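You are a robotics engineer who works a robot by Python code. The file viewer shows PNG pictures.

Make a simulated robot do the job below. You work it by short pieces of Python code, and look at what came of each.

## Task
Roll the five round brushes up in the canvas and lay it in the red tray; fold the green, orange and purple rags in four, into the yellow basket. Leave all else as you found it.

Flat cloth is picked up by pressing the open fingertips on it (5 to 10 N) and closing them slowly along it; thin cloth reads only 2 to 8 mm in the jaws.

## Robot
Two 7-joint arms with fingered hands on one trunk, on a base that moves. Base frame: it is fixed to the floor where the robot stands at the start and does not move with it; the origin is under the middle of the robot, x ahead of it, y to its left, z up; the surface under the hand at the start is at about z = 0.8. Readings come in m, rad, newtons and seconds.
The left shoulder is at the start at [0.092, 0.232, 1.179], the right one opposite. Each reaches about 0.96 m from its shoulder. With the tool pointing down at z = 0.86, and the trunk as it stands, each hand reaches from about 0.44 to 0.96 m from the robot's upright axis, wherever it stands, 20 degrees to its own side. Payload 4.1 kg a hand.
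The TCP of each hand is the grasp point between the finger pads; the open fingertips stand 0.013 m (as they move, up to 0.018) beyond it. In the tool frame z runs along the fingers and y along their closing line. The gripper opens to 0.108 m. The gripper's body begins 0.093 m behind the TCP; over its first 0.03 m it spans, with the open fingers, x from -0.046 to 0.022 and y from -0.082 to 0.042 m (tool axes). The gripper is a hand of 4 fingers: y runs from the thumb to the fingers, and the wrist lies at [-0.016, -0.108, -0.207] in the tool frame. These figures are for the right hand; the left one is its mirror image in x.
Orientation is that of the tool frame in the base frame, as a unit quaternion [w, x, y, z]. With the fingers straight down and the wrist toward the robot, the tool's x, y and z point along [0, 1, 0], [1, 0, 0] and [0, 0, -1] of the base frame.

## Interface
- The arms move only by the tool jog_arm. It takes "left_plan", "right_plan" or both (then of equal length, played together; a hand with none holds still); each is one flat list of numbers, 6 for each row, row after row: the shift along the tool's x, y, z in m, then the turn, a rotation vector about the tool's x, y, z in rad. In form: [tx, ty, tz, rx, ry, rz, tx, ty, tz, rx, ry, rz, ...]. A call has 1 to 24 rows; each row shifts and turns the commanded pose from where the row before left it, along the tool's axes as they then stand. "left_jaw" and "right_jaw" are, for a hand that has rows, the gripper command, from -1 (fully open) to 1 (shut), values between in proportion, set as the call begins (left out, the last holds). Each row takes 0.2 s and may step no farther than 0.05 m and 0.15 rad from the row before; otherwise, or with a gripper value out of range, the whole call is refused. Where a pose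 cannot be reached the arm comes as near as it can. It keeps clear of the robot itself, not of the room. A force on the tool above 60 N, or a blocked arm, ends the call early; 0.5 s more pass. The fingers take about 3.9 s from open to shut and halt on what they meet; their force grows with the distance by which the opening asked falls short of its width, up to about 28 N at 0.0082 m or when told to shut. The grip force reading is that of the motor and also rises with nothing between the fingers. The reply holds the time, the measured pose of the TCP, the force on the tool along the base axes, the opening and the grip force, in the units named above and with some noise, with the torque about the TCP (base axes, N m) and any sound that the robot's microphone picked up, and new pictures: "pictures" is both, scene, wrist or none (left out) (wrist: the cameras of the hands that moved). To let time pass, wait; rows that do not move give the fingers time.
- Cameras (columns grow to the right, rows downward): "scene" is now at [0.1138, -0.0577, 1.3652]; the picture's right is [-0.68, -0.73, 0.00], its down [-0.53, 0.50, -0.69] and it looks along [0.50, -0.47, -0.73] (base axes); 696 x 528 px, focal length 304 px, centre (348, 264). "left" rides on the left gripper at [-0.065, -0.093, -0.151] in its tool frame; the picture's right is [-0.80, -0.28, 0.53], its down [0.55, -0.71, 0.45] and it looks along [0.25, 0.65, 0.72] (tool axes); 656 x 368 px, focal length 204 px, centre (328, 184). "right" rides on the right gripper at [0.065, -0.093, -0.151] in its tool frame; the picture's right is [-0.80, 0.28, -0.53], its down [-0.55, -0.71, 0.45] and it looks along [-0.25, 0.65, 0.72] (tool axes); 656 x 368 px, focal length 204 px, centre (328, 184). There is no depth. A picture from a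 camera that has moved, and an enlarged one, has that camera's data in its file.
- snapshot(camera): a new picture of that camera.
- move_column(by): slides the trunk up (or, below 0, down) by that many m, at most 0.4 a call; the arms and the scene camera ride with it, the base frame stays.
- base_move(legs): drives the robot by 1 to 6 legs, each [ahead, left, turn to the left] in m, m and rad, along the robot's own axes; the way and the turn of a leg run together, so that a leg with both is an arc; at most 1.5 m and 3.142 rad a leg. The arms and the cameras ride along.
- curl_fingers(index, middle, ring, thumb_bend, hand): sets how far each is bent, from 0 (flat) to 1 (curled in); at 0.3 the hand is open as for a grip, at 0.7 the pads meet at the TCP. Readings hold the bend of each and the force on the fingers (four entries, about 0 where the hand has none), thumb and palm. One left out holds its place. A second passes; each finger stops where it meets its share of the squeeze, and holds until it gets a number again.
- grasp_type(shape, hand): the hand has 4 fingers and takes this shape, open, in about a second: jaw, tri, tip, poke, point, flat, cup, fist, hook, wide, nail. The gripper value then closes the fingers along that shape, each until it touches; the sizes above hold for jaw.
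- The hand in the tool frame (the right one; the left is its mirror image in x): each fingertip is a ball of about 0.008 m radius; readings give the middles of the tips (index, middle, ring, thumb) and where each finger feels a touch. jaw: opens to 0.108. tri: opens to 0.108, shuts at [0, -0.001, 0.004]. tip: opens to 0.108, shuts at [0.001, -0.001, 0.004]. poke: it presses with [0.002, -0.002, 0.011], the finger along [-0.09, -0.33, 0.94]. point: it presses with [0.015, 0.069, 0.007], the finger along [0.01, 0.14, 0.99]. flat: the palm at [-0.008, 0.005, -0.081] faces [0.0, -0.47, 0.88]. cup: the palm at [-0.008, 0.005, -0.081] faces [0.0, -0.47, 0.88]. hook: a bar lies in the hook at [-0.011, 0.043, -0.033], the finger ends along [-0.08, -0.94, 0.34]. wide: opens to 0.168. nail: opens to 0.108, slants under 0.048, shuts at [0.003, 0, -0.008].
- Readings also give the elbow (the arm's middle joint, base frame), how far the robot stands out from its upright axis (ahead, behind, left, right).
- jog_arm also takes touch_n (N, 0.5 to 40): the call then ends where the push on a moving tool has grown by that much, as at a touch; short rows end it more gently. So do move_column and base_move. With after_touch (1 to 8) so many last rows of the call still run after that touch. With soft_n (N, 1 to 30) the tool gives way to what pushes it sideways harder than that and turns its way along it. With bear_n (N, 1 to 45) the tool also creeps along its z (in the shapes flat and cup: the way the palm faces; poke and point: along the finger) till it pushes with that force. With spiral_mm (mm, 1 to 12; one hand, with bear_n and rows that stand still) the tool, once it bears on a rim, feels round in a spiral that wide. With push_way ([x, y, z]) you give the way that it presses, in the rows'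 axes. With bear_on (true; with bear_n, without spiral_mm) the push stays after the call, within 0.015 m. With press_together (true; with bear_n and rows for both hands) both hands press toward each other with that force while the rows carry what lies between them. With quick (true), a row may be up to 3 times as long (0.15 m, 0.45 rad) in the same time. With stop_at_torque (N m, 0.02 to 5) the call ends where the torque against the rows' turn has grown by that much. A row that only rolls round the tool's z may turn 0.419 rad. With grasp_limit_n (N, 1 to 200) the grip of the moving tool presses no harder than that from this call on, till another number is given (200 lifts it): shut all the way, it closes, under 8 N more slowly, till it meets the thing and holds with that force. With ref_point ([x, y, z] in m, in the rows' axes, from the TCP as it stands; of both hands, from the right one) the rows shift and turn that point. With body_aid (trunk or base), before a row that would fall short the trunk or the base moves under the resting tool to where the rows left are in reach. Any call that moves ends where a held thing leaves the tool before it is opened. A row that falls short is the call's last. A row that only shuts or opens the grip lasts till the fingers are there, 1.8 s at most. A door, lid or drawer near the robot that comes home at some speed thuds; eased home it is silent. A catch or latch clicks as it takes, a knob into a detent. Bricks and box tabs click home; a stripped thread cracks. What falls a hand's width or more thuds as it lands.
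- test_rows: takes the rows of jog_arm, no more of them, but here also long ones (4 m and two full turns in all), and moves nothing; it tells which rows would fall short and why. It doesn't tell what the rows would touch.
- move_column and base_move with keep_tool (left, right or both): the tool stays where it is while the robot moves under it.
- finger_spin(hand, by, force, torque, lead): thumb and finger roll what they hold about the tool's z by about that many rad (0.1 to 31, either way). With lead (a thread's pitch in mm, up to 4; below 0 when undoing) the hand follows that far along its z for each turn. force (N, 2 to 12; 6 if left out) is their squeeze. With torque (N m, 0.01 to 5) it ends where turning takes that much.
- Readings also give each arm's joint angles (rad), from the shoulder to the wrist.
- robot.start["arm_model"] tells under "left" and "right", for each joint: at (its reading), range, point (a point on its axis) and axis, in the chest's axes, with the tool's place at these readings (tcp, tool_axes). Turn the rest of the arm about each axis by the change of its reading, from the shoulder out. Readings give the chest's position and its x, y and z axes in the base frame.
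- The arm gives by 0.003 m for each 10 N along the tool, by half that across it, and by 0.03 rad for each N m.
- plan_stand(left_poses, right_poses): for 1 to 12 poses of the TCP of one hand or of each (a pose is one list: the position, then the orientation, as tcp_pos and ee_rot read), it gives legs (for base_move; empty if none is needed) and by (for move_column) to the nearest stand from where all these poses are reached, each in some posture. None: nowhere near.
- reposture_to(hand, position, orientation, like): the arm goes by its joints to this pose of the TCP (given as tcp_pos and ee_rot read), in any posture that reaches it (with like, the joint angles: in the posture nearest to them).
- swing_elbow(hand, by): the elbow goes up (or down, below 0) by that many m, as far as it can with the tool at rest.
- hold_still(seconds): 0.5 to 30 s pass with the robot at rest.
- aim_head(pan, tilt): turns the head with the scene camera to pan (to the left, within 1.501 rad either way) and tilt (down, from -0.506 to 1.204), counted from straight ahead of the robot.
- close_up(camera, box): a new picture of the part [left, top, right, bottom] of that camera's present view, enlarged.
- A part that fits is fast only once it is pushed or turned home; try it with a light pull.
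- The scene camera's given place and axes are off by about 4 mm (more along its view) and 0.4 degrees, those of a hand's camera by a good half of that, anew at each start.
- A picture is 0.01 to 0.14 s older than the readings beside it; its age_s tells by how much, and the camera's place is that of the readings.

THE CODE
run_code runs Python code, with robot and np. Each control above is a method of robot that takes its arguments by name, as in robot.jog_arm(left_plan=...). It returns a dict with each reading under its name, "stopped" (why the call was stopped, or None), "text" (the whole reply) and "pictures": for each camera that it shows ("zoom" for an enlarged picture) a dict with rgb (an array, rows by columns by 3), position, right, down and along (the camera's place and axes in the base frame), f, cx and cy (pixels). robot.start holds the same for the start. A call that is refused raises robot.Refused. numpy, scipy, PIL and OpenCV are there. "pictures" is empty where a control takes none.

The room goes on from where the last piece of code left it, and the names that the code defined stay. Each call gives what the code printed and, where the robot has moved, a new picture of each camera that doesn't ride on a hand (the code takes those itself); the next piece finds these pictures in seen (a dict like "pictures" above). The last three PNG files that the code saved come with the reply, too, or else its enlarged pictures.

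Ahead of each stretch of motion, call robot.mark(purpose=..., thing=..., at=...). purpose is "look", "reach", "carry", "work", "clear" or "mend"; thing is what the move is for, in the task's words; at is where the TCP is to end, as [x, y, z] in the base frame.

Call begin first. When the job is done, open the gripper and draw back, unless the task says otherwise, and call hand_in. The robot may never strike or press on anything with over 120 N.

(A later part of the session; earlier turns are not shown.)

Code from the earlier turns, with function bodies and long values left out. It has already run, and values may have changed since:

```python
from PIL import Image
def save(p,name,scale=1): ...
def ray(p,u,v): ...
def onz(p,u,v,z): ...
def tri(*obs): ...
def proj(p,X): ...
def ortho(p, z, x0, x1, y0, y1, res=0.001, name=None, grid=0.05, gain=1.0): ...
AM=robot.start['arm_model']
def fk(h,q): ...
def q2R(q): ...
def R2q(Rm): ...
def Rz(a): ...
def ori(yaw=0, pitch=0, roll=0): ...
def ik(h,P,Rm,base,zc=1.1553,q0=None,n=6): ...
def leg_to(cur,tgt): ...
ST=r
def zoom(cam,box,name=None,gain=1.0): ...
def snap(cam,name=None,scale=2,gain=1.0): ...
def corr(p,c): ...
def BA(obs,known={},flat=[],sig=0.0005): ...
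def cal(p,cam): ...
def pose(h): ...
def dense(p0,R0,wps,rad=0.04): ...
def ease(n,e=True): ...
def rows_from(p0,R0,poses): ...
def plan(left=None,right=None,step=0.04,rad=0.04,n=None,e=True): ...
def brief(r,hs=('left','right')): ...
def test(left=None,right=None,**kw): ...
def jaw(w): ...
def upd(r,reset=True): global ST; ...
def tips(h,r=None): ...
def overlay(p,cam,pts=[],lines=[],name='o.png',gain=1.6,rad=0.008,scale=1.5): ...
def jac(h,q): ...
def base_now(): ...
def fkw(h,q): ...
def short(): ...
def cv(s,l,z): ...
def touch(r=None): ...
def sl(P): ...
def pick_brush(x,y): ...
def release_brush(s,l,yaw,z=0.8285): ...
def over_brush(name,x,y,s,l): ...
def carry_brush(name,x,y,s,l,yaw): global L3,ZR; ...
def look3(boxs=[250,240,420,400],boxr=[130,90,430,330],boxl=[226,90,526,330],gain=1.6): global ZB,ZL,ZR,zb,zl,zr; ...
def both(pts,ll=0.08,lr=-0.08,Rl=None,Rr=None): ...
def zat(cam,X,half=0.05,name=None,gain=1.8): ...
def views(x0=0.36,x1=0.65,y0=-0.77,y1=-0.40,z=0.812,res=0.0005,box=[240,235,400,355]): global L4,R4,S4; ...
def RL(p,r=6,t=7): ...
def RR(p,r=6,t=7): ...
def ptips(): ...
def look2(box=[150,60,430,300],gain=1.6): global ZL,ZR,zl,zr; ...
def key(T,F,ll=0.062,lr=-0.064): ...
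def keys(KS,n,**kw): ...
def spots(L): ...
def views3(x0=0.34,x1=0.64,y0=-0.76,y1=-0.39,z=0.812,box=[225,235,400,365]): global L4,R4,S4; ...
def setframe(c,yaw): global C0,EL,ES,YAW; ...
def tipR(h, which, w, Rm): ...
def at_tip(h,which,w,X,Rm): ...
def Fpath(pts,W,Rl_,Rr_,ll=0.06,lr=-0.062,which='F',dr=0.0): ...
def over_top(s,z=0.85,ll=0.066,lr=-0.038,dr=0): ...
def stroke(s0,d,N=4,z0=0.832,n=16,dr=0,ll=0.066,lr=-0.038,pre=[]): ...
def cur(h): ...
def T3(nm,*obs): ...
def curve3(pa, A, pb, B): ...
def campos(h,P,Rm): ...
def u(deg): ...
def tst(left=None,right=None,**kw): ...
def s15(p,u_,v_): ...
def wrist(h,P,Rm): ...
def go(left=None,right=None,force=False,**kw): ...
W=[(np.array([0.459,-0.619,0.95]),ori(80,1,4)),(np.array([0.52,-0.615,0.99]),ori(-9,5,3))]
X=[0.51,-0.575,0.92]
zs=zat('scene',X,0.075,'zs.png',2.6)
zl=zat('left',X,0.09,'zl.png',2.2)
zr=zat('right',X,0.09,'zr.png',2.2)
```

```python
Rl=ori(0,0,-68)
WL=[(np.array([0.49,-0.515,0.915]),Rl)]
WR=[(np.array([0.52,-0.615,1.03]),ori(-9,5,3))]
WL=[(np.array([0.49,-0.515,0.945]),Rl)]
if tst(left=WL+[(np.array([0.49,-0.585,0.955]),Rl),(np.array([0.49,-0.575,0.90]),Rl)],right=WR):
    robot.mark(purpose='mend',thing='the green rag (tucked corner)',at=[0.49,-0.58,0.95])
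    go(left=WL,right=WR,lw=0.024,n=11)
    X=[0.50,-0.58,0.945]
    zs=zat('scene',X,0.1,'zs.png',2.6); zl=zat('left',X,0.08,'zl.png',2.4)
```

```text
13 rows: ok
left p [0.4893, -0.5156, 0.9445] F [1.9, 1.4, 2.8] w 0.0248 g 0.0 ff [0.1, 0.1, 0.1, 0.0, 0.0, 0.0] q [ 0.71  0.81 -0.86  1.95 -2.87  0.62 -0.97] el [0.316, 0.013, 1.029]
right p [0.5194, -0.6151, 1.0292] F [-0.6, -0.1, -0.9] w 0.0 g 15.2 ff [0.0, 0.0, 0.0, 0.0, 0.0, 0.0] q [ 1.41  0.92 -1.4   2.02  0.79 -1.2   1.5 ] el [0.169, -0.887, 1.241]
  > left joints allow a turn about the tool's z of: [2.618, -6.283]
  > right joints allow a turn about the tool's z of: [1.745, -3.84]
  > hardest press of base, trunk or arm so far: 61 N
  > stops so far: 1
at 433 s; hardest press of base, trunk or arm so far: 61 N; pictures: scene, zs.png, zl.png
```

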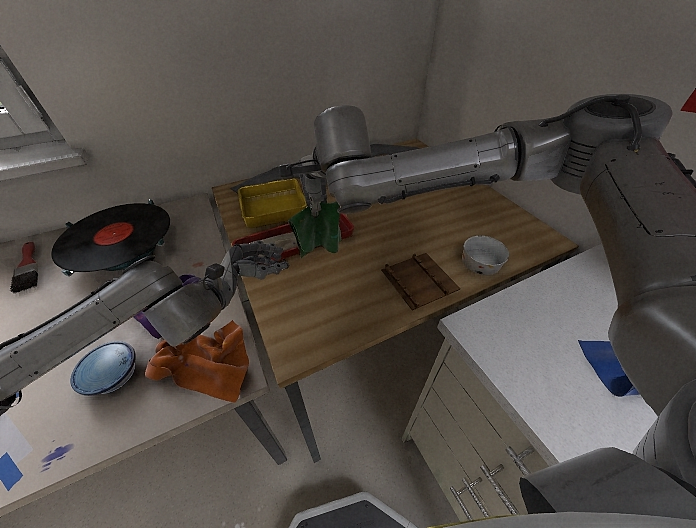

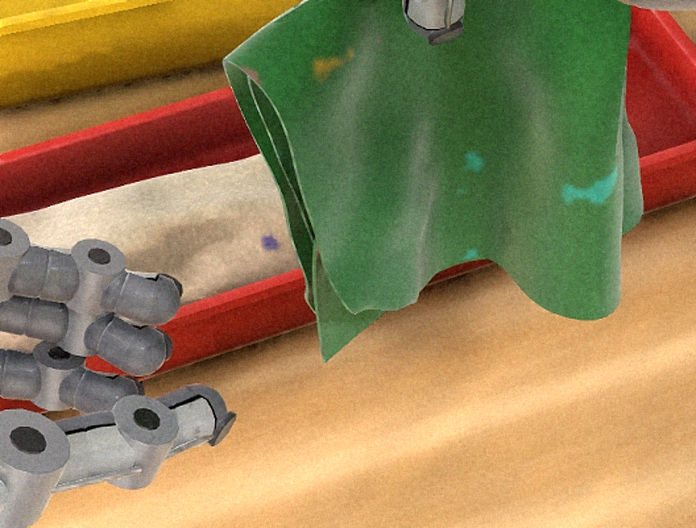

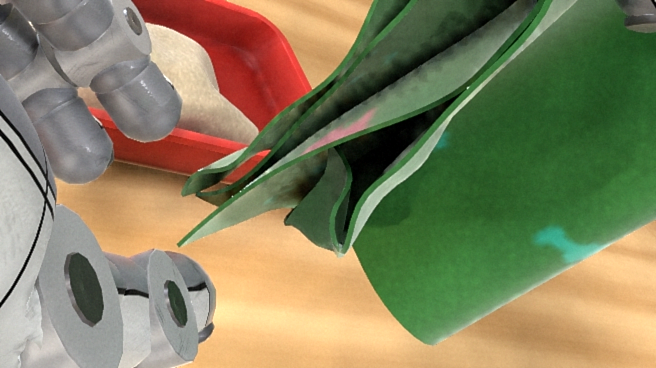

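```python
print('outer');curve3(zl,[(343,252),(365,195),(400,157),(450,105),(500,57)],zs,[(355,311),(335,290),(322,255),(313,215),(300,175),(283,115),(262,85),(240,68)])
print('second');curve3(zl,[(180,245),(250,188),(310,155),(380,128),(440,100)],zs,[(324,361),(319,330),(316,280),(315,237),(312,215)])
print('far');curve3(zl,[(184,193),(250,147),(320,92),(360,35)],zs,[(313,313),(305,290),(290,230),(270,175),(245,115),(224,63)])
print(tips('left').round(4))
```

```text
outer
(343, 252) (0.4819, -0.5727) 0.9454 [0.0008, 0.0008]
(365, 195) (0.4859, -0.568) 0.9598 [0.0, 0.0]
(400, 157) (0.4865, -0.5667) 0.9725 [0.0001, 0.0001]
(450, 105) (0.4872, -0.5655) 0.9889 [0.0001, 0.0001]
(500, 57) (0.4869, -0.5638) 1.0037 [0.0001, 0.0001]
second
(180, 245) (0.5123, -0.5709) 0.9001 [0.0006, 0.0006]
(250, 188) (0.5096, -0.571) 0.9293 [0.0001, 0.0001]
(310, 155) (0.5047, -0.5709) 0.95 [0.0, 0.0]
(380, 128) (0.4963, -0.5691) 0.9708 [0.0, 0.0]
(440, 100) (0.4873, -0.5653) 0.9857 [0.0031, 0.0031]
far
(184, 193) (0.5265, -0.5744) 0.9059 [0.0013, 0.0013]
(250, 147) (0.5176, -0.5697) 0.9357 [0.0001, 0.0001]
(320, 92) (0.5121, -0.5659) 0.9637 [0.0001, 0.0001]
(360, 35) (0.5138, -0.5636) 0.9812 [0.0, 0.0]
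[[ 0.5095 -0.5222  0.9507]
 [ 0.5093 -0.5149  0.9336]
 [ 0.5088 -0.506   0.9201]
 [ 0.4685 -0.5177  0.9418]]
at 433 s; hardest press of base, trunk or arm so far: 61 N; pictures: none, as the robot has not moved
```

```python
w=0.06
def TT(X): return at_tip('left','T',w,X,Rl)
W1=[TT([0.4935,-0.545,0.957]),TT([0.4935,-0.583,0.957])]
W2=[TT([0.488,-0.600,0.956]),TT([0.476,-0.603,0.94]),TT([0.478,-0.598,0.895]),TT([0.475,-0.55,0.90])]
if tst(left=W1+W2):
    go(left=W1,lw=w,n=9,rad=0.01,quiet=True)
    print(tips('left').round(4))
    zl0=zat('left',X,0.08,'zl0.png',2.4);zs0=zat('scene',X,0.1,'zs0.png',2.6)
```

```text
7 rows: ok
[[ 0.568  -0.5881  0.9686]
 [ 0.5684 -0.5817  0.9508]
 [ 0.5693 -0.5718  0.9365]
 [ 0.4925 -0.5834  0.9563]]
at 436 s; hardest press of base, trunk or arm so far: 61 N; pictures: scene, zl0.png, zs0.png
```

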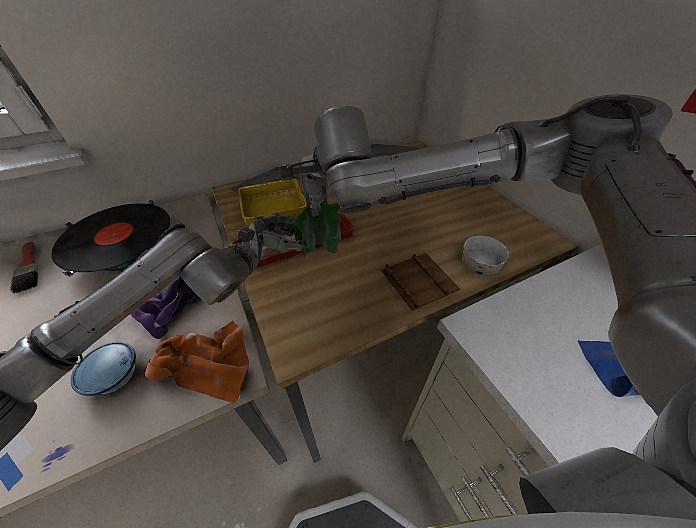

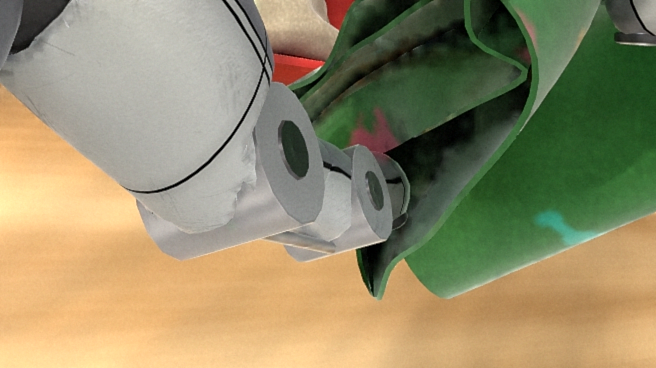

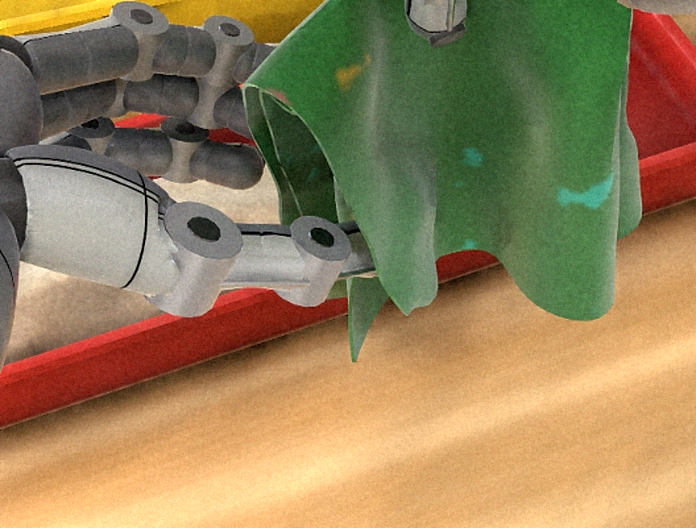

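```python
W2=[TT([0.484,-0.603,0.955]),TT([0.474,-0.608,0.935]),TT([0.476,-0.603,0.89]),TT([0.47,-0.55,0.89]),TT([0.468,-0.515,0.93])]
go(left=W2,n=12,rad=0.015)
X=[0.50,-0.58,0.94]
zs=zat('scene',X,0.1,'zs.png',2.6); zl=zat('left',X,0.09,'zl.png',2.4)
```

```text
left p [0.5062, -0.5136, 0.9346] F [2.2, -1.6, 1.6] w 0.0581 g 0.0 ff [0.0, 0.0, 0.1, 0.0, 0.0, 0.0] q [ 0.52  0.65 -0.59  1.83 -2.61  0.58 -1.49] el [0.268, -0.008, 0.957]
  > left joints allow a turn about the tool's z of: [2.618, -4.887]
  > hardest press of base, trunk or arm so far: 61 N
  > stops so far: 1
at 439 s; hardest press of base, trunk or arm so far: 61 N; pictures: scene, zs.png, zl.png
```

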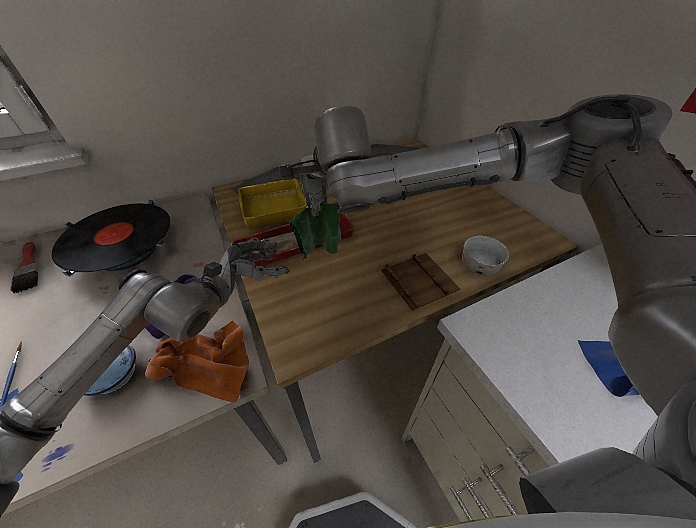

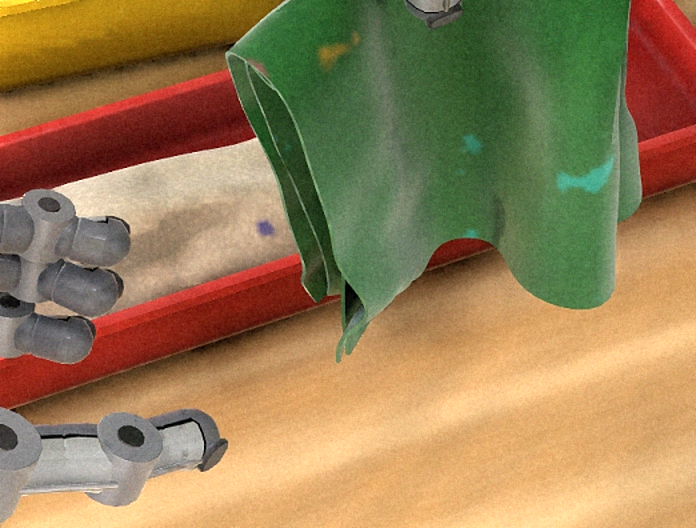

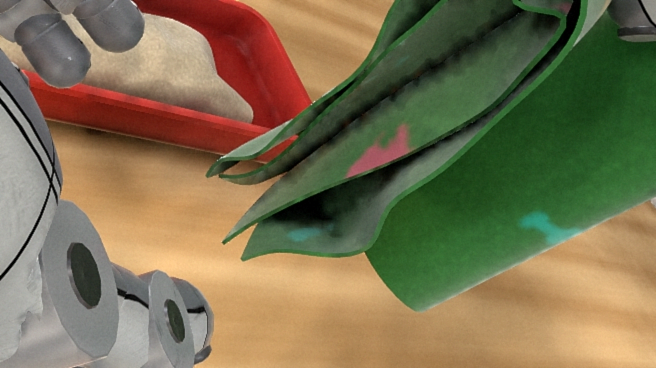

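```python
robot.mark(purpose='carry',thing='the green rag',at=[0.92,-0.62,0.84])
WL=[(np.array([0.46,-0.45,0.97]),ori(-10,0,-10))]
WR=[(np.array([0.66,-0.59,1.005]),ori(-9,10,3))]
if tst(left=WL,right=WR):
    go(left=WL,right=WR,n=11)
```

```text
9 rows: ok
left p [0.4599, -0.4495, 0.9704] F [1.4, -0.9, -0.2] w 0.0581 g 0.0 ff [0.0, 0.0, 0.1, 0.0, 0.1, 0.2] q [ 1.06  0.77 -0.85  2.   -2.37  1.57 -1.77] el [0.382, -0.049, 1.12]
right p [0.6603, -0.5907, 1.0049] F [-1.9, 0.4, -1.4] w 0.0 g 15.0 ff [0.1, 0.0, 0.0, 0.0, 0.0, 0.1] q [ 1.44  0.62 -1.45  1.48  0.75 -1.    1.37] el [0.238, -0.8, 1.214]
  > left joints allow a turn about the tool's z of: [0.873, -0.873]
  > right joints allow a turn about the tool's z of: [1.571, -0.698]
  > hardest press of base, trunk or arm so far: 61 N
  > stops so far: 1
at 442 s; hardest press of base, trunk or arm so far: 61 N; pictures: scene
```

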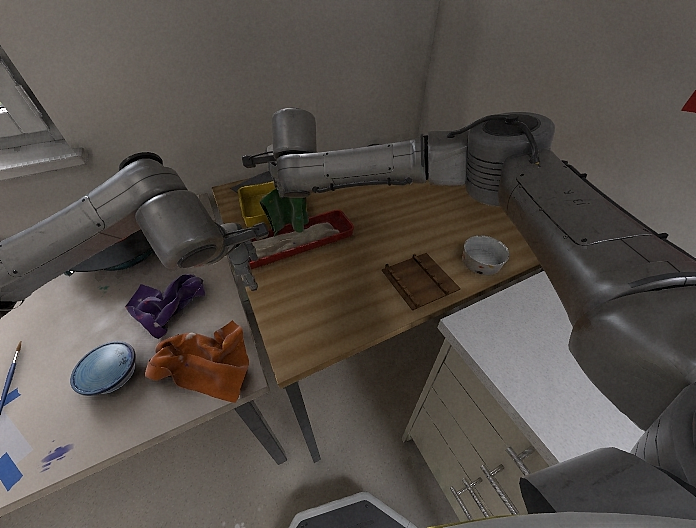

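```python
zo=zat('scene',[0.42,-0.28,0.80],0.16,'zo.png',1.6)
zp=zat('scene',[0.64,-0.25,0.80],0.15,'zp.png',1.9)
zg=cal(zoom('scene',[200,360,460,528],'zg.png',1.8),'scene')
print(AM['right']['range'],AM['left']['range'])
```

```text
[[-1.15192, 2.96706], [-0.40143, 2.56563], [-2.56563, 2.56563], [0.03491, 2.51327], [-2.86234, 2.86234], [-2.00713, 2.00713], [-3.00197, 3.00197]] [[-1.15192, 2.96706], [-0.40143, 2.56563], [-2.56563, 2.56563], [0.03491, 2.51327], [-2.86234, 2.86234], [-2.00713, 2.00713], [-3.00197, 3.00197]]
at 443 s; hardest press of base, trunk or arm so far: 61 N; pictures: zo.png, zp.png, zg.png
```

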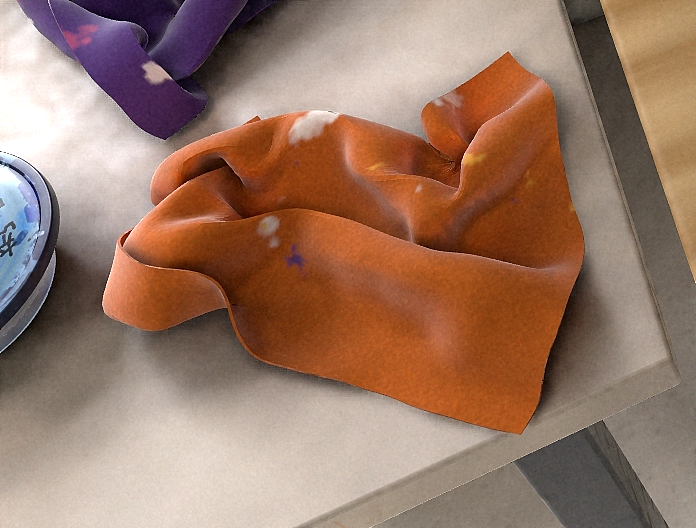

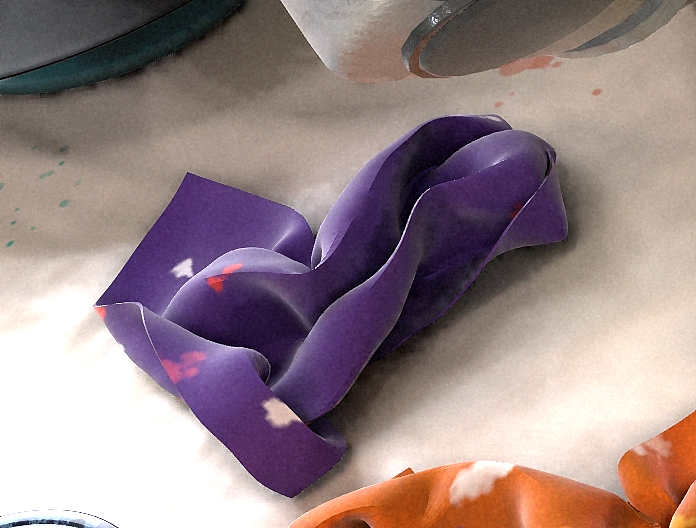

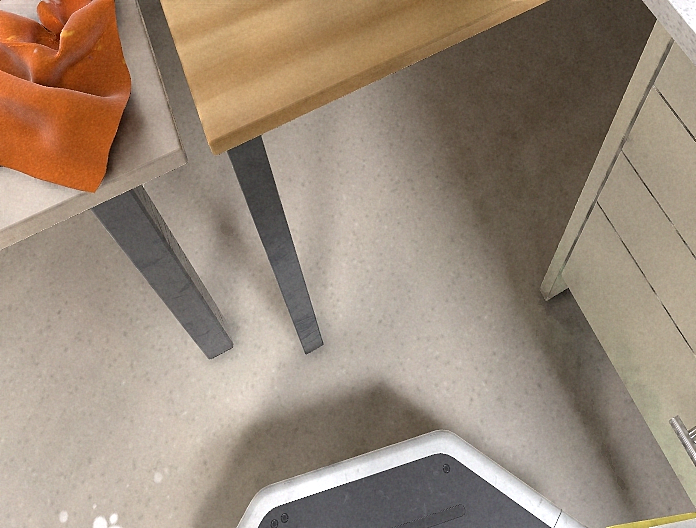

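```python
print('legs',onz(zg,220,354,0).round(3),onz(zg,314,350,0).round(3),'cabinet',onz(zg,545,300,0.0).round(3))
for z in (0.15,0.2,0.25): print('base corners',z,onz(zg,262,486,z).round(3),onz(zg,448,430,z).round(3))
poses={'basket end':('right',[0.925,-0.625,0.84],ori(-9,18,3)),'basket start':('right',[0.83,-0.61,0.95],ori(-9,10,3)),
'foldL':('left',[0.46,-0.47,0.825],ori(-6,10,-8)),'foldR':('right',[0.46,-0.69,0.825],ori(4,0,8)),
'hangL':('left',[0.45,-0.47,1.07],ori(-8,8,-25)),'hangR':('right',[0.45,-0.69,1.07],ori(8,8,25)),'mid':('right',[0.49,-0.58,0.815],ori(85,1.5,4))}
q0={'right':np.array([1.1,0.95,-1.35,1.9,0.7,-0.8,1.1]),'left':np.array([1.5,0.6,-1.7,1.9,-2.4,1.2,-1.1])}
for base in [(-0.04,-0.36,0.17),(-0.02,-0.37,0.0),(-0.02,-0.37,0.09)]:
    print(base)
    for k,(h,P,Rm) in poses.items():
        o=ik(h,P,Rm,base,zc=1.2123,q0=q0[h],n=1)[0]; print('  ',k,o)
```

```text
legs [ 0.37  -0.318  0.   ] [ 0.305 -0.441  0.   ] cabinet [ 0.187 -0.779  0.   ]
base corners 0.15 [ 0.178 -0.322  0.15 ] [ 0.112 -0.547  0.15 ]
base corners 0.2 [ 0.171 -0.325  0.2  ] [ 0.108 -0.541  0.2  ]
base corners 0.25 [ 0.164 -0.329  0.25 ] [ 0.104 -0.536  0.25 ]
(-0.04, -0.36, 0.17)
   basket end (np.float64(0.0008), np.float64(0.001), array([ 0.95,  0.59, -0.89,  0.67,  0.37, -0.54,  1.04]), array([ 0.42, -0.66,  1.06]))
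   basket start (np.float64(0.0011), np.float64(0.0), array([ 0.96,  0.99, -1.02,  1.46,  0.62, -1.01,  1.21]), array([ 0.39, -0.79,  1.13]))
   foldL (np.float64(0.0355), np.float64(0.005), array([ 1.68,  0.07, -1.84,  1.73, -2.55,  1.19, -0.94]), array([ 0.39, -0.17,  1.23]))
   foldR (np.float64(0.0137), np.float64(0.003), array([ 0.1 ,  1.62, -0.98,  2.26,  0.05, -0.61,  1.74]), array([ 0.16, -0.95,  1.21]))
   hangL (np.float64(0.015), np.float64(0.003), array([ 1.83,  0.5 , -1.44,  2.  , -2.24,  1.04, -1.14]), array([ 0.37, -0.04,  1.35]))
   hangR (np.float64(0.0475), np.float64(0.01), array([-0.45,  1.2 ,  0.66,  2.5 ,  1.39, -1.07,  0.76]), array([ 0.04, -0.95,  1.1 ]))
   mid (np.float64(0.0048), np.float64(0.001), array([ 0.41,  1.25, -0.71,  2.04,  1.67, -0.91, -0.7 ]), array([ 0.25, -0.9 ,  1.1 ]))
(-0.02, -0.37, 0.0)
   basket end (np.float64(0.0056), np.float64(0.008), array([ 1.16,  0.38, -1.38,  0.45,  0.62, -0.4 ,  1.19]), array([ 0.42, -0.65,  1.08]))
   basket start (np.float64(0.0012), np.float64(0.0), array([ 1.08,  0.75, -1.08,  1.36,  0.59, -1.03,  1.17]), array([ 0.39, -0.79,  1.12]))
   foldL (np.float64(0.0381), np.float64(0.005), array([ 1.7 ,  0.18, -1.94,  1.92, -2.56,  1.3 , -0.72]), array([ 0.44, -0.22,  1.25]))
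   foldR (np.float64(0.015), np.float64(0.003), array([ 0.44,  1.44, -1.19,  2.29,  0.21, -0.76,  1.53]), array([ 0.14, -0.98,  1.16]))
   hangL (np.float64(0.0232), np.float64(0.005), array([ 1.81,  0.69, -1.45,  2.21, -2.27,  1.17, -0.99]), array([ 0.42, -0.05,  1.36]))
   hangR (np.float64(0.0442), np.float64(0.008), array([-0.4 ,  1.66,  0.31,  2.49,  1.25, -0.6 ,  1.01]), array([ 0.04, -0.99,  1.25]))
   mid (np.float64(0.004), np.float64(0.001), array([ 0.63,  1.07, -0.89,  2.01,  1.6 , -0.98, -0.65]), array([ 0.25, -0.91,  1.08]))
(-0.02, -0.37, 0.09)
   basket end (np.float64(0.0008), np.float64(0.001), array([ 0.97,  0.51, -0.92,  0.7 ,  0.32, -0.57,  1.07]), array([ 0.42, -0.68,  1.05]))
   basket start (np.float64(0.0013), np.float64(0.0), array([ 1.02,  0.9 , -1.07,  1.47,  0.59, -1.04,  1.23]), array([ 0.4 , -0.8 ,  1.13]))
   foldL (np.float64(0.0373), np.float64(0.005), array([ 1.7 ,  0.12, -1.89,  1.86, -2.56,  1.26, -0.8 ]), array([ 0.42, -0.2 ,  1.24]))
   foldR (np.float64(0.0168), np.float64(0.004), array([ 0.29,  1.55, -1.13,  2.31,  0.09, -0.7 ,  1.67]), array([ 0.16, -0.97,  1.19]))
   hangL (np.float64(0.0195), np.float64(0.004), array([ 1.82,  0.6 , -1.44,  2.14, -2.26,  1.12, -1.04]), array([ 0.4 , -0.05,  1.36]))
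   hangR (np.float64(0.0396), np.float64(0.007), array([ 0.79,  2.16, -1.36,  2.38, -0.18,  0.06,  2.33]), array([ 0.06, -0.94,  1.39]))
   mid (np.float64(0.005), np.float64(0.001), array([ 0.48,  1.16, -0.77,  2.07,  1.59, -0.96, -0.64]), array([ 0.25, -0.91,  1.08]))
at 443 s; hardest press of base, trunk or arm so far: 61 N; pictures: none, as the robot has not moved
```

```python
b=ST['robot x, y, heading']; leg=leg_to(b,(-0.035,-0.36,0.12)); print(leg)
upd(robot.base_move(legs=[leg],keep_tool='right')); brief(ST); print(ST['robot x, y, heading'])
```

```text
[0.08707668833962015, 0.004047392443596086, 0.386]
left p [0.5398, -0.2314, 0.9705] F [-0.7, 0.0, 0.4] w 0.0581 g 0.1 ff [0.1, 0.0, 0.0, 0.0, 0.0, 0.0] q [ 1.06  0.77 -0.85  2.   -2.37  1.56 -1.77] el [0.319, 0.113, 1.119]
right p [0.6585, -0.5949, 1.0047] F [-0.6, 2.1, 0.4] w 0.0 g 14.0 ff [0.0, 0.0, 0.0, 0.0, 0.0, 0.0] q [ 1.2   1.35 -1.42  2.17  0.59 -1.18  1.7 ] el [0.324, -0.88, 1.247]
  > hardest press of base, trunk or arm so far: 61 N
  > stops so far: 1
[-0.0373, -0.3581, 0.117]
at 447 s; hardest press of base, trunk or arm so far: 61 N; pictures: scene
```

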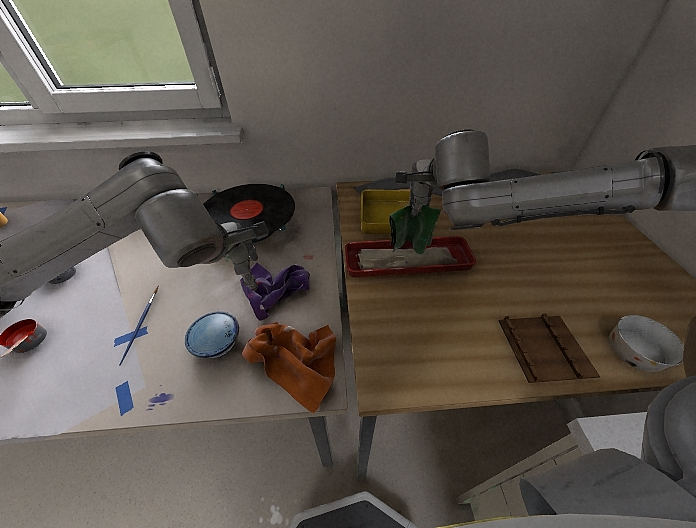

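```python
zs=zat('scene',[0.80,-0.61,0.87],0.2,'zs.png',2.0)
pr=cal(snap('right','r.png',1.5,1.8),'right'); pl=cal(snap('left'),'left')
Image.fromarray(np.hstack([ortho(p,0.848,0.70,1.02,-0.76,-0.46,res=0.0006,grid=0.02,gain=1.8) for p in (zs,pr)])).save('o.png')
```

```text
at 448 s; hardest press of base, trunk or arm so far: 61 N; pictures: zs.png, r.png, o.png
```

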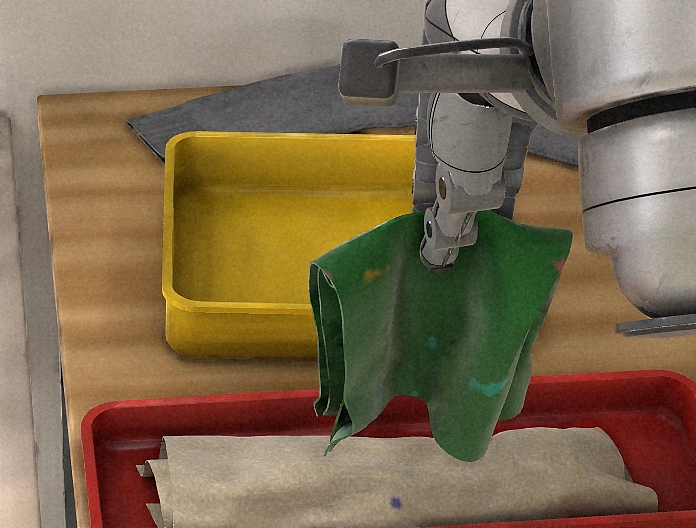

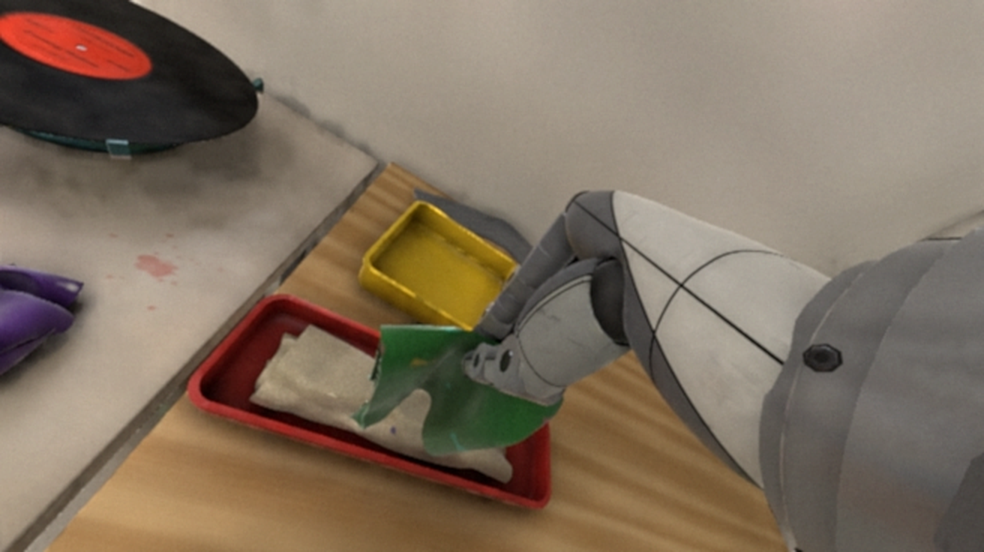

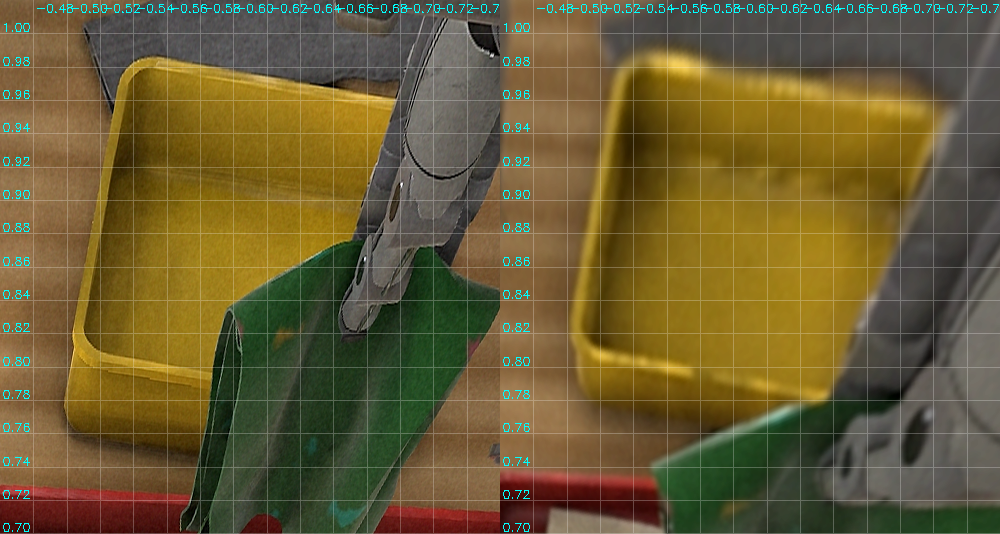

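```python
setframe((0.880,-0.619),-9.3)
def lay_path(dz=0.0,l=0.0):
    return [(cv(-0.135,l,0.972),ori(-9.3,10,3)),(cv(-0.07,l,0.945),ori(-9.3,10,3)),(cv(-0.01,l,0.905),ori(-9.3,10,3)),(cv(0.035,l,0.868),ori(-9.3,12,3)),(cv(0.053,l,0.842+dz),ori(-9.3,12,3)),(cv(0.054,l,0.829+dz),ori(-9.3,12,3))]
W=lay_path()
if tst(right=W,step=0.02):
    go(right=W[:4],n=14,rad=0.03)
    zs0=zat('scene',cv(0,0,0.84),0.14,'zs0.png',2.0); zr0=zat('right',cv(-0.02,0.02,0.84),0.12,'zr0.png',2.0)
```

```text
19 rows: right hand would fall short: row 19 (row 19: the arm is stretched; short by 0.007 m and 0.0 rad; the last pose is in reach with the trunk moved by -0.05 m; with body_aid the robot looks for a place from which the rows are in reach)
right fingertips at the last pose, as now bent (base frame): [[0.932, -0.623, 0.827], [0.932, -0.636, 0.826], [0.93, -0.654, 0.827], [0.916, -0.625, 0.822]]
at 448 s; hardest press of base, trunk or arm so far: 61 N; pictures: scene
```

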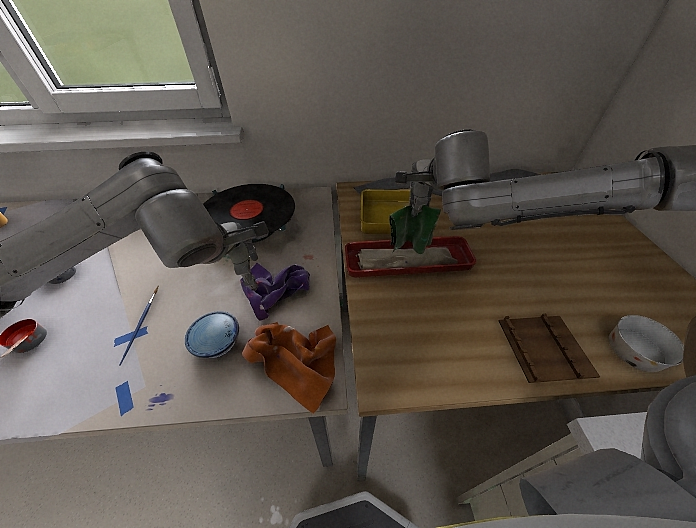

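```python
def lay_path(dz=0.0,l=0.0):
    return [(cv(-0.135,l,0.972),ori(-9.3,10,3)),(cv(-0.07,l,0.945),ori(-9.3,12,3)),(cv(-0.01,l,0.905),ori(-9.3,17,3)),(cv(0.035,l,0.868),ori(-9.3,22,3)),(cv(0.052,l,0.843+dz),ori(-9.3,25,3)),(cv(0.053,l,0.831+dz),ori(-9.3,25,3))]
W=lay_path()
if tst(right=W,step=0.02):
    go(right=W[:4],n=14,rad=0.03)
    zs0=zat('scene',cv(0,0,0.84),0.14,'zs0.png',2.0); zr0=zat('right',cv(-0.02,0.02,0.84),0.12,'zr0.png',2.0); zl0=zat('left',cv(0,0,0.84),0.14,'zl0.png',2.0)
```

```text
19 rows: ok
right p [0.9141, -0.6241, 0.8681] F [-1.0, 1.8, 0.8] w 0.0 g 15.3 ff [0.0, 0.0, 0.0, 0.0, 0.0, 0.0] q [ 1.08  0.76 -1.41  0.93  0.3  -0.54  1.6 ] el [0.419, -0.73, 1.107]
  > right joints allow a turn about the tool's z of: [0.873, -0.873]
  > hardest press of base, trunk or arm so far: 61 N
  > stops so far: 1
at 452 s; hardest press of base, trunk or arm so far: 61 N; pictures: scene, zs0.png, zr0.png, zl0.png
```

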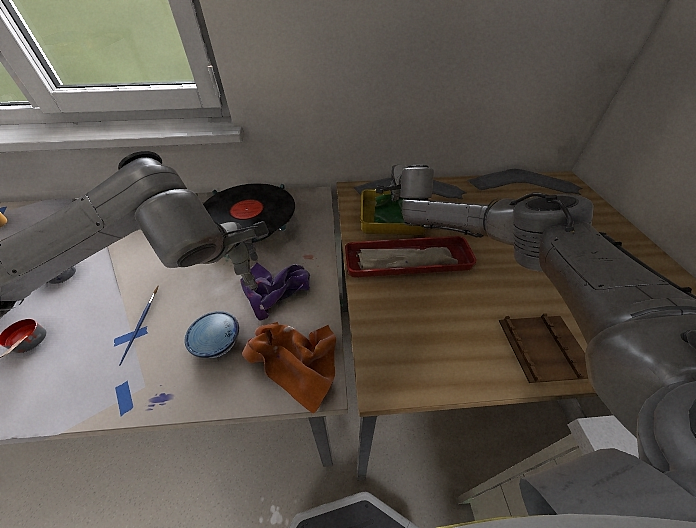

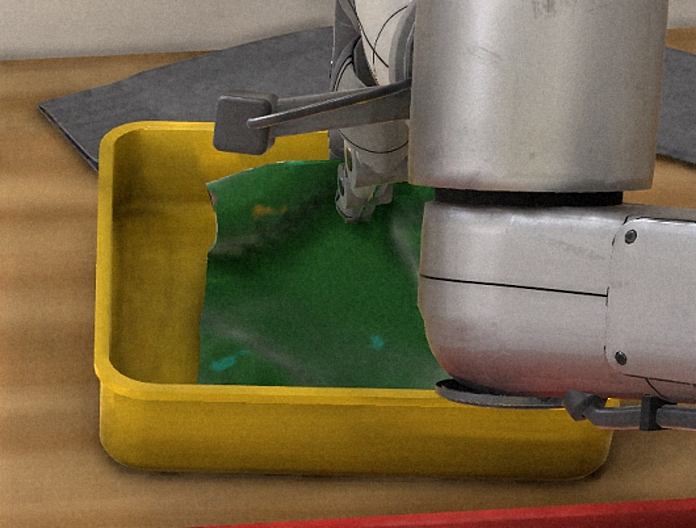

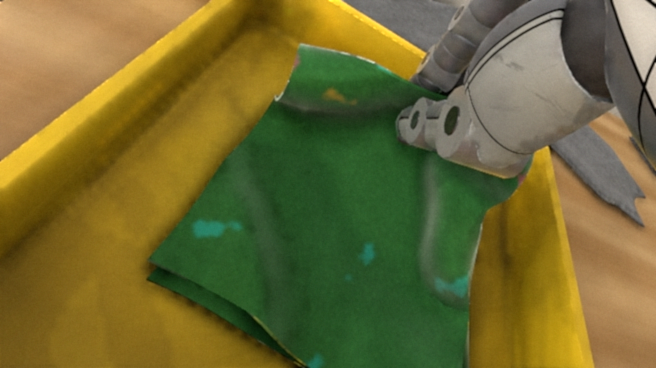

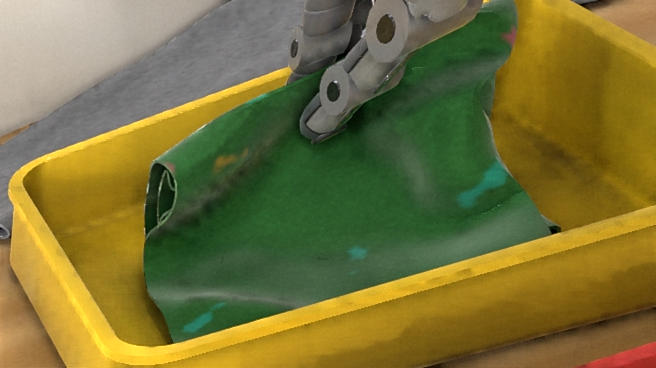

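```python
print([sl(onz(zr0,u_,v_,0.811)) for u_,v_ in [(150,262),(147,279),(230,300),(300,365)]])
T3('crest L',(zr0,300,44),(zl0,153,163),(zs0,207,183))
T3('cyan',(zr0,210,229),(zl0,200,323),(zs0,224,362))
T3('cyan2',(zr0,367,253),(zl0,357,253),(zs0,376,342))
T3('yellow',(zr0,337,96),(zl0,228,161),(zs0,266,211))
ptips()
```

```text
[(-0.0431, 0.0632), (-0.0475, 0.061), (-0.0447, 0.0345), (-0.0541, 0.0043)]
crest L [ 0.913  -0.5637  0.8633] sl (0.0237, 0.0599) err [0.001, 0.0007, 0.0011]
cyan [ 0.8598 -0.5637  0.8134] sl (-0.0289, 0.0513) err [0.0009, 0.0009, 0.0007]
cyan2 [ 0.8662 -0.6285  0.8116] sl (-0.0121, -0.0116) err [0.0015, 0.0009, 0.0008]
yellow [ 0.8976 -0.5854  0.8588] sl (0.0119, 0.036) err [0.0013, 0.0007, 0.0007]
left [(-0.3605, 0.3318, 0.969), (-0.3659, 0.3499, 0.965), (-0.3721, 0.3658, 0.9655), (-0.4357, 0.317, 0.9664)]
right [(0.0347, 0.0037, 0.8652), (0.0356, -0.0088, 0.8649), (0.0362, -0.0281, 0.8667), (0.0198, -0.0004, 0.8577)]
at 452 s; hardest press of base, trunk or arm so far: 61 N; pictures: none, as the robot has not moved
```

```python
Rb=ori(-9.3,22,3)
W=[(cv(0.050,0,0.841),Rb)]
if tst(right=W+[(cv(0.06,0,0.86),Rb),(cv(0.075,0,0.875),ori(-9.3,25,3))]):
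    go(right=W,n=4,quiet=True)
    robot.mark(purpose='clear',thing='the green rag',at=[float(v) for v in cv(0.05,0,0.92)])
    go(right=[(cv(0.050,0,0.844),Rb)],rw=0.022,n=5,quiet=True)
    zl0=zat('left',cv(0,0,0.83),0.14,'zl0.png',2.0)
    go(right=[(cv(0.058,0,0.858),Rb),(cv(0.072,0,0.872),ori(-9.3,25,3)),(cv(0.05,0,0.92),ori(-9.3,20,3))],n=7,rad=0.012)
    zr=zat('right',cv(0,0.0,0.82),0.12,'zr.png',2.0); zl=zat('left',cv(0,0,0.83),0.14,'zl.png',2.0)
```

```text
2 rows: ok
right p [0.9279, -0.6271, 0.9205] F [-0.7, 1.3, -0.6] w 0.0204 g 0.0 ff [0.0, 0.1, 0.0, 0.0, 0.0, 0.0] q [ 1.19  0.8  -1.47  0.96  0.53 -0.57  1.45] el [0.43, -0.729, 1.149]
  > right joints allow a turn about the tool's z of: [0.873, -0.524]
  > hardest press of base, trunk or arm so far: 61 N
  > stops so far: 1
at 457 s; hardest press of base, trunk or arm so far: 61 N; pictures: scene, zl0.png, zr.png, zl.png
```

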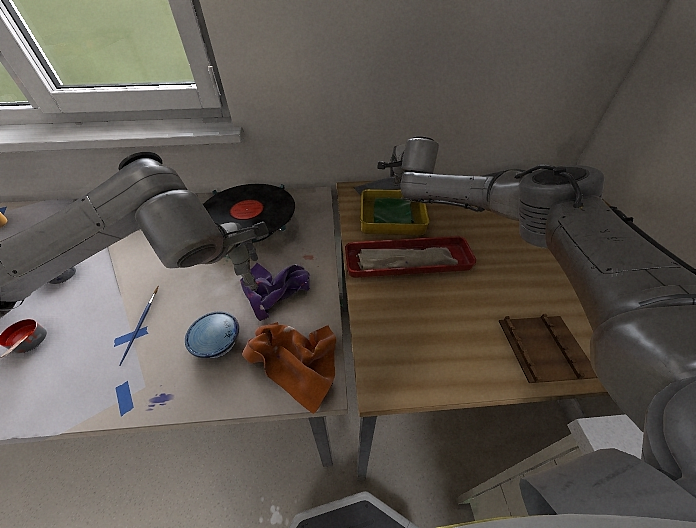

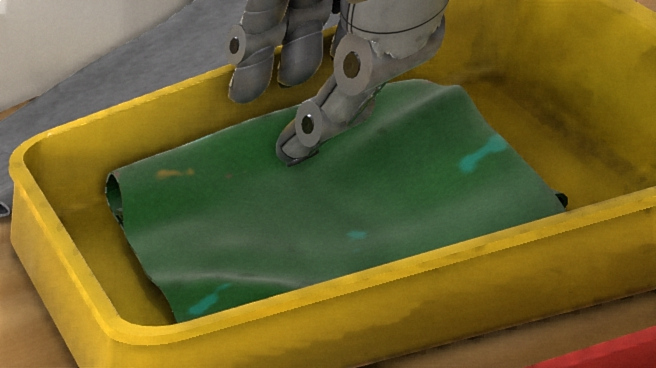

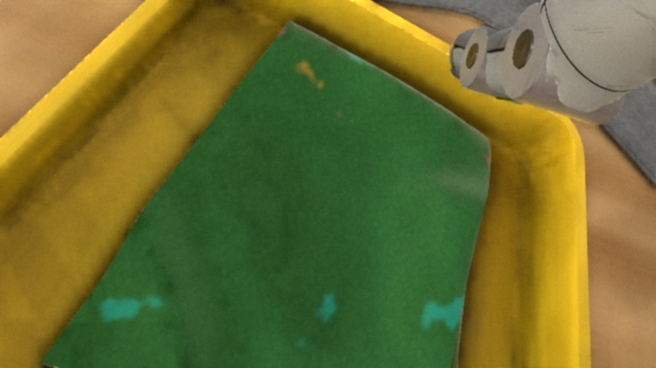

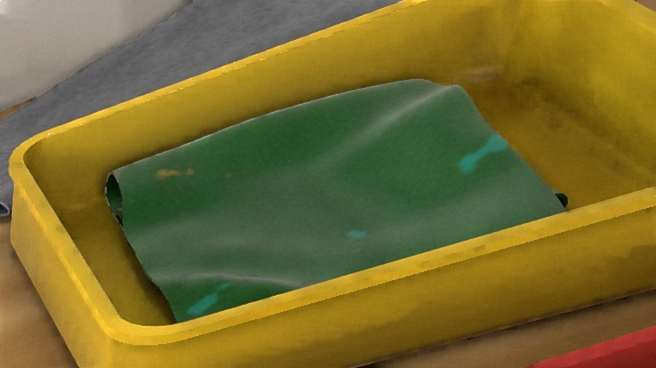

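```python
setframe((0,0),0)
X=[0.51,-0.34,0.80]
zs=zat('scene',X,0.07,'zs.png',1.8); zl=zat('left',X,0.08,'zl.png',1.6); snap('left','l.png',1.5,1.4)
```

```text
at 457 s; hardest press of base, trunk or arm so far: 61 N; pictures: zs.png, zl.png, l.png
```

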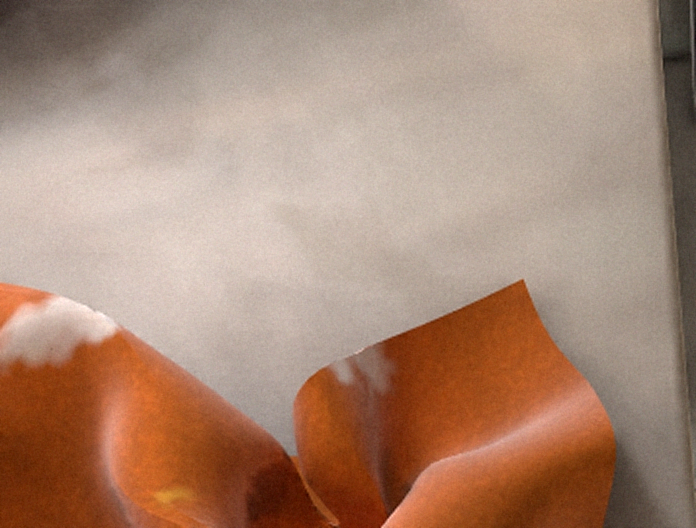

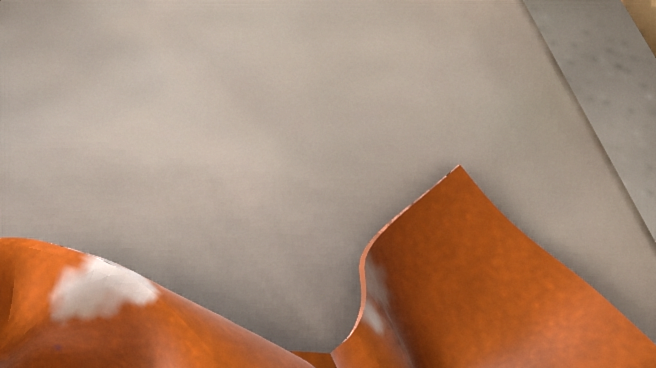

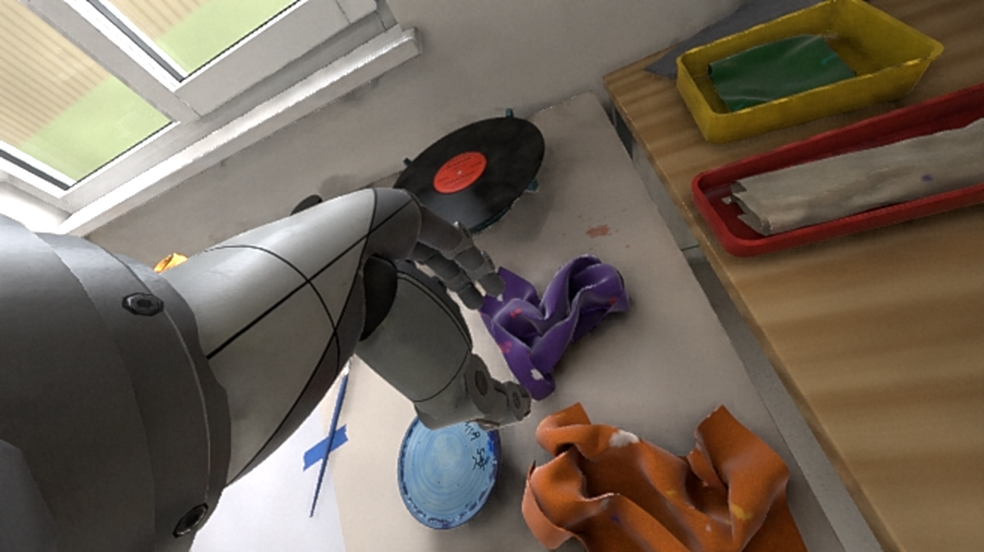

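```python
O2=T3('O2',(zs,523,279),(zl,460,164))
print('left edge');curve3(zs,[(470,301),(420,323),(370,345),(320,370),(296,400)],zl,[(460,164),(410,205),(372,243),(361,270),(360,310),(350,337),(332,352)])
print('right edge');curve3(zs,[(540,315),(560,350),(590,388),(612,425)],zl,[(460,164),(485,196),(510,224),(560,257),(610,300),(655,343)])
T3('white',(zs,55,325),(zl,103,287))
zl2=zat('left',[0.52,-0.22,0.80],0.07,'zl2.png',1.6)
```

```text
O2 [ 0.5122 -0.3726  0.7848] sl (0.5122, -0.3726) err [0.0004, 0.0004]
left edge
(470, 301) (0.507, -0.3618) 0.7876 [0.0001, 0.0001]
(420, 323) (0.5014, -0.3513) 0.7904 [0.0, 0.0]
(370, 345) (0.4942, -0.3411) 0.796 [0.0, 0.0]
(320, 370) (0.4813, -0.3316) 0.8099 [0.0, 0.0]
(296, 400) (0.4771, -0.3265) 0.807 [0.0, 0.0]
right edge
(540, 315) (0.5111, -0.3759) 0.7726 [0.0, 0.0]
(560, 350) (0.509, -0.3794) 0.7616 [0.0, 0.0]
(590, 388) (0.5137, -0.3854) 0.7371 [0.0, 0.0]
(612, 425) (0.5117, -0.3896) 0.7242 [0.0, 0.0]
white [ 0.4951 -0.2815  0.8155] sl (0.4951, -0.2815) err [0.0, 0.0]
at 457 s; hardest press of base, trunk or arm so far: 61 N; pictures: zl2.png
```

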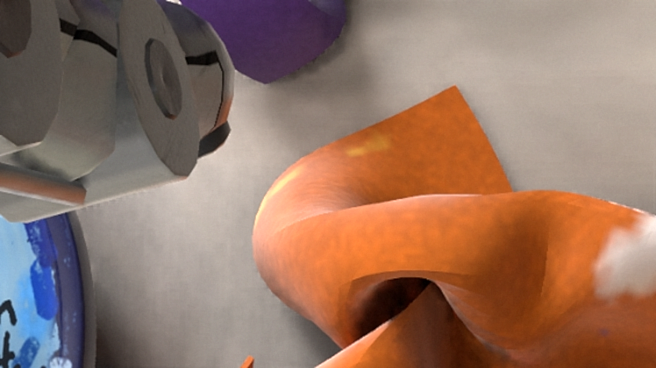

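```python
X=[0.45,-0.195,0.80]
zs=zat('scene',X,0.07,'zs.png',1.5); zl=zat('left',X,0.075,'zl.png',1.4)
```

```text
at 457 s; hardest press of base, trunk or arm so far: 61 N; pictures: zs.png, zl.png
```

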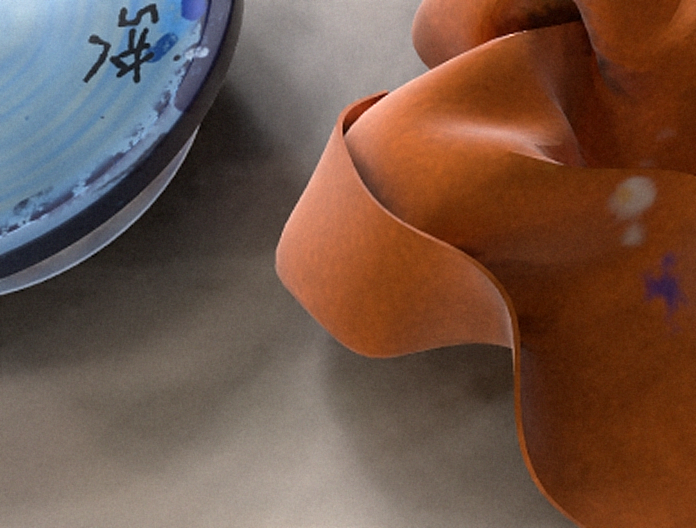

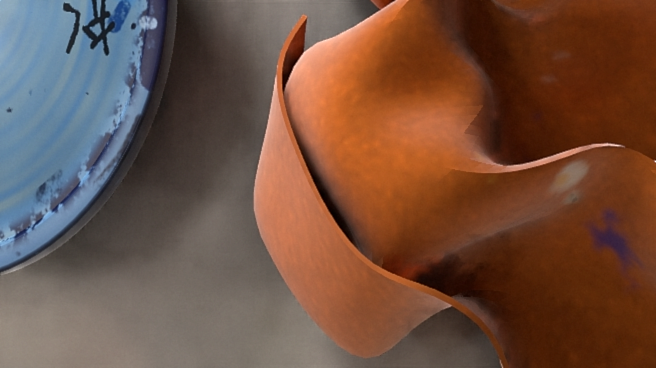

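```python
WR=[(np.array([0.80,-0.58,0.96]),ori(5,12,3)),(np.array([0.52,-0.44,0.90]),ori(70,5,4))]
WL=[(np.array([0.52,-0.17,0.97]),ori(-10,0,-15))]
if tst(left=WL,right=WR):
    robot.mark(purpose='reach',thing='the orange rag (corner)',at=[0.50,-0.365,0.80])
    go(right=WR[:1],rw=0.03,n=5,quiet=True,e=False)
    zg=zat('right',[0.88,-0.62,0.82],0.12,'zg.png',2.0)
    go(left=WL,right=WR[1:],n=13)
    X=[0.49,-0.36,0.795]
    zr=zat('right',X,0.075,'zr.png',1.5); zl=zat('left',X,0.075,'zl.png',1.5)
```

```text
14 rows: ok
left p [0.5198, -0.1692, 0.9704] F [1.5, -0.9, 0.2] w 0.0581 g 0.0 ff [0.0, 0.0, 0.0, 0.1, 0.0, 0.0] q [ 0.91  1.04 -0.78  1.97 -2.03  1.12 -2.3 ] el [0.239, 0.192, 1.13]
right p [0.5202, -0.4396, 0.9001] F [0.5, -0.1, 0.1] w 0.0269 g 0.1 ff [0.0, 0.0, 0.0, 0.0, 0.0, 0.1] q [ 1.48  1.2  -1.98  2.18  0.92 -0.21  0.58] el [0.373, -0.829, 1.28]
  > left joints allow a turn about the tool's z of: [0.349, -5.76]
  > right joints allow a turn about the tool's z of: [2.443, -0.175]
  > hardest press of base, trunk or arm so far: 61 N
  > stops so far: 1
at 462 s; hardest press of base, trunk or arm so far: 61 N; pictures: scene, zg.png, zr.png, zl.png
```

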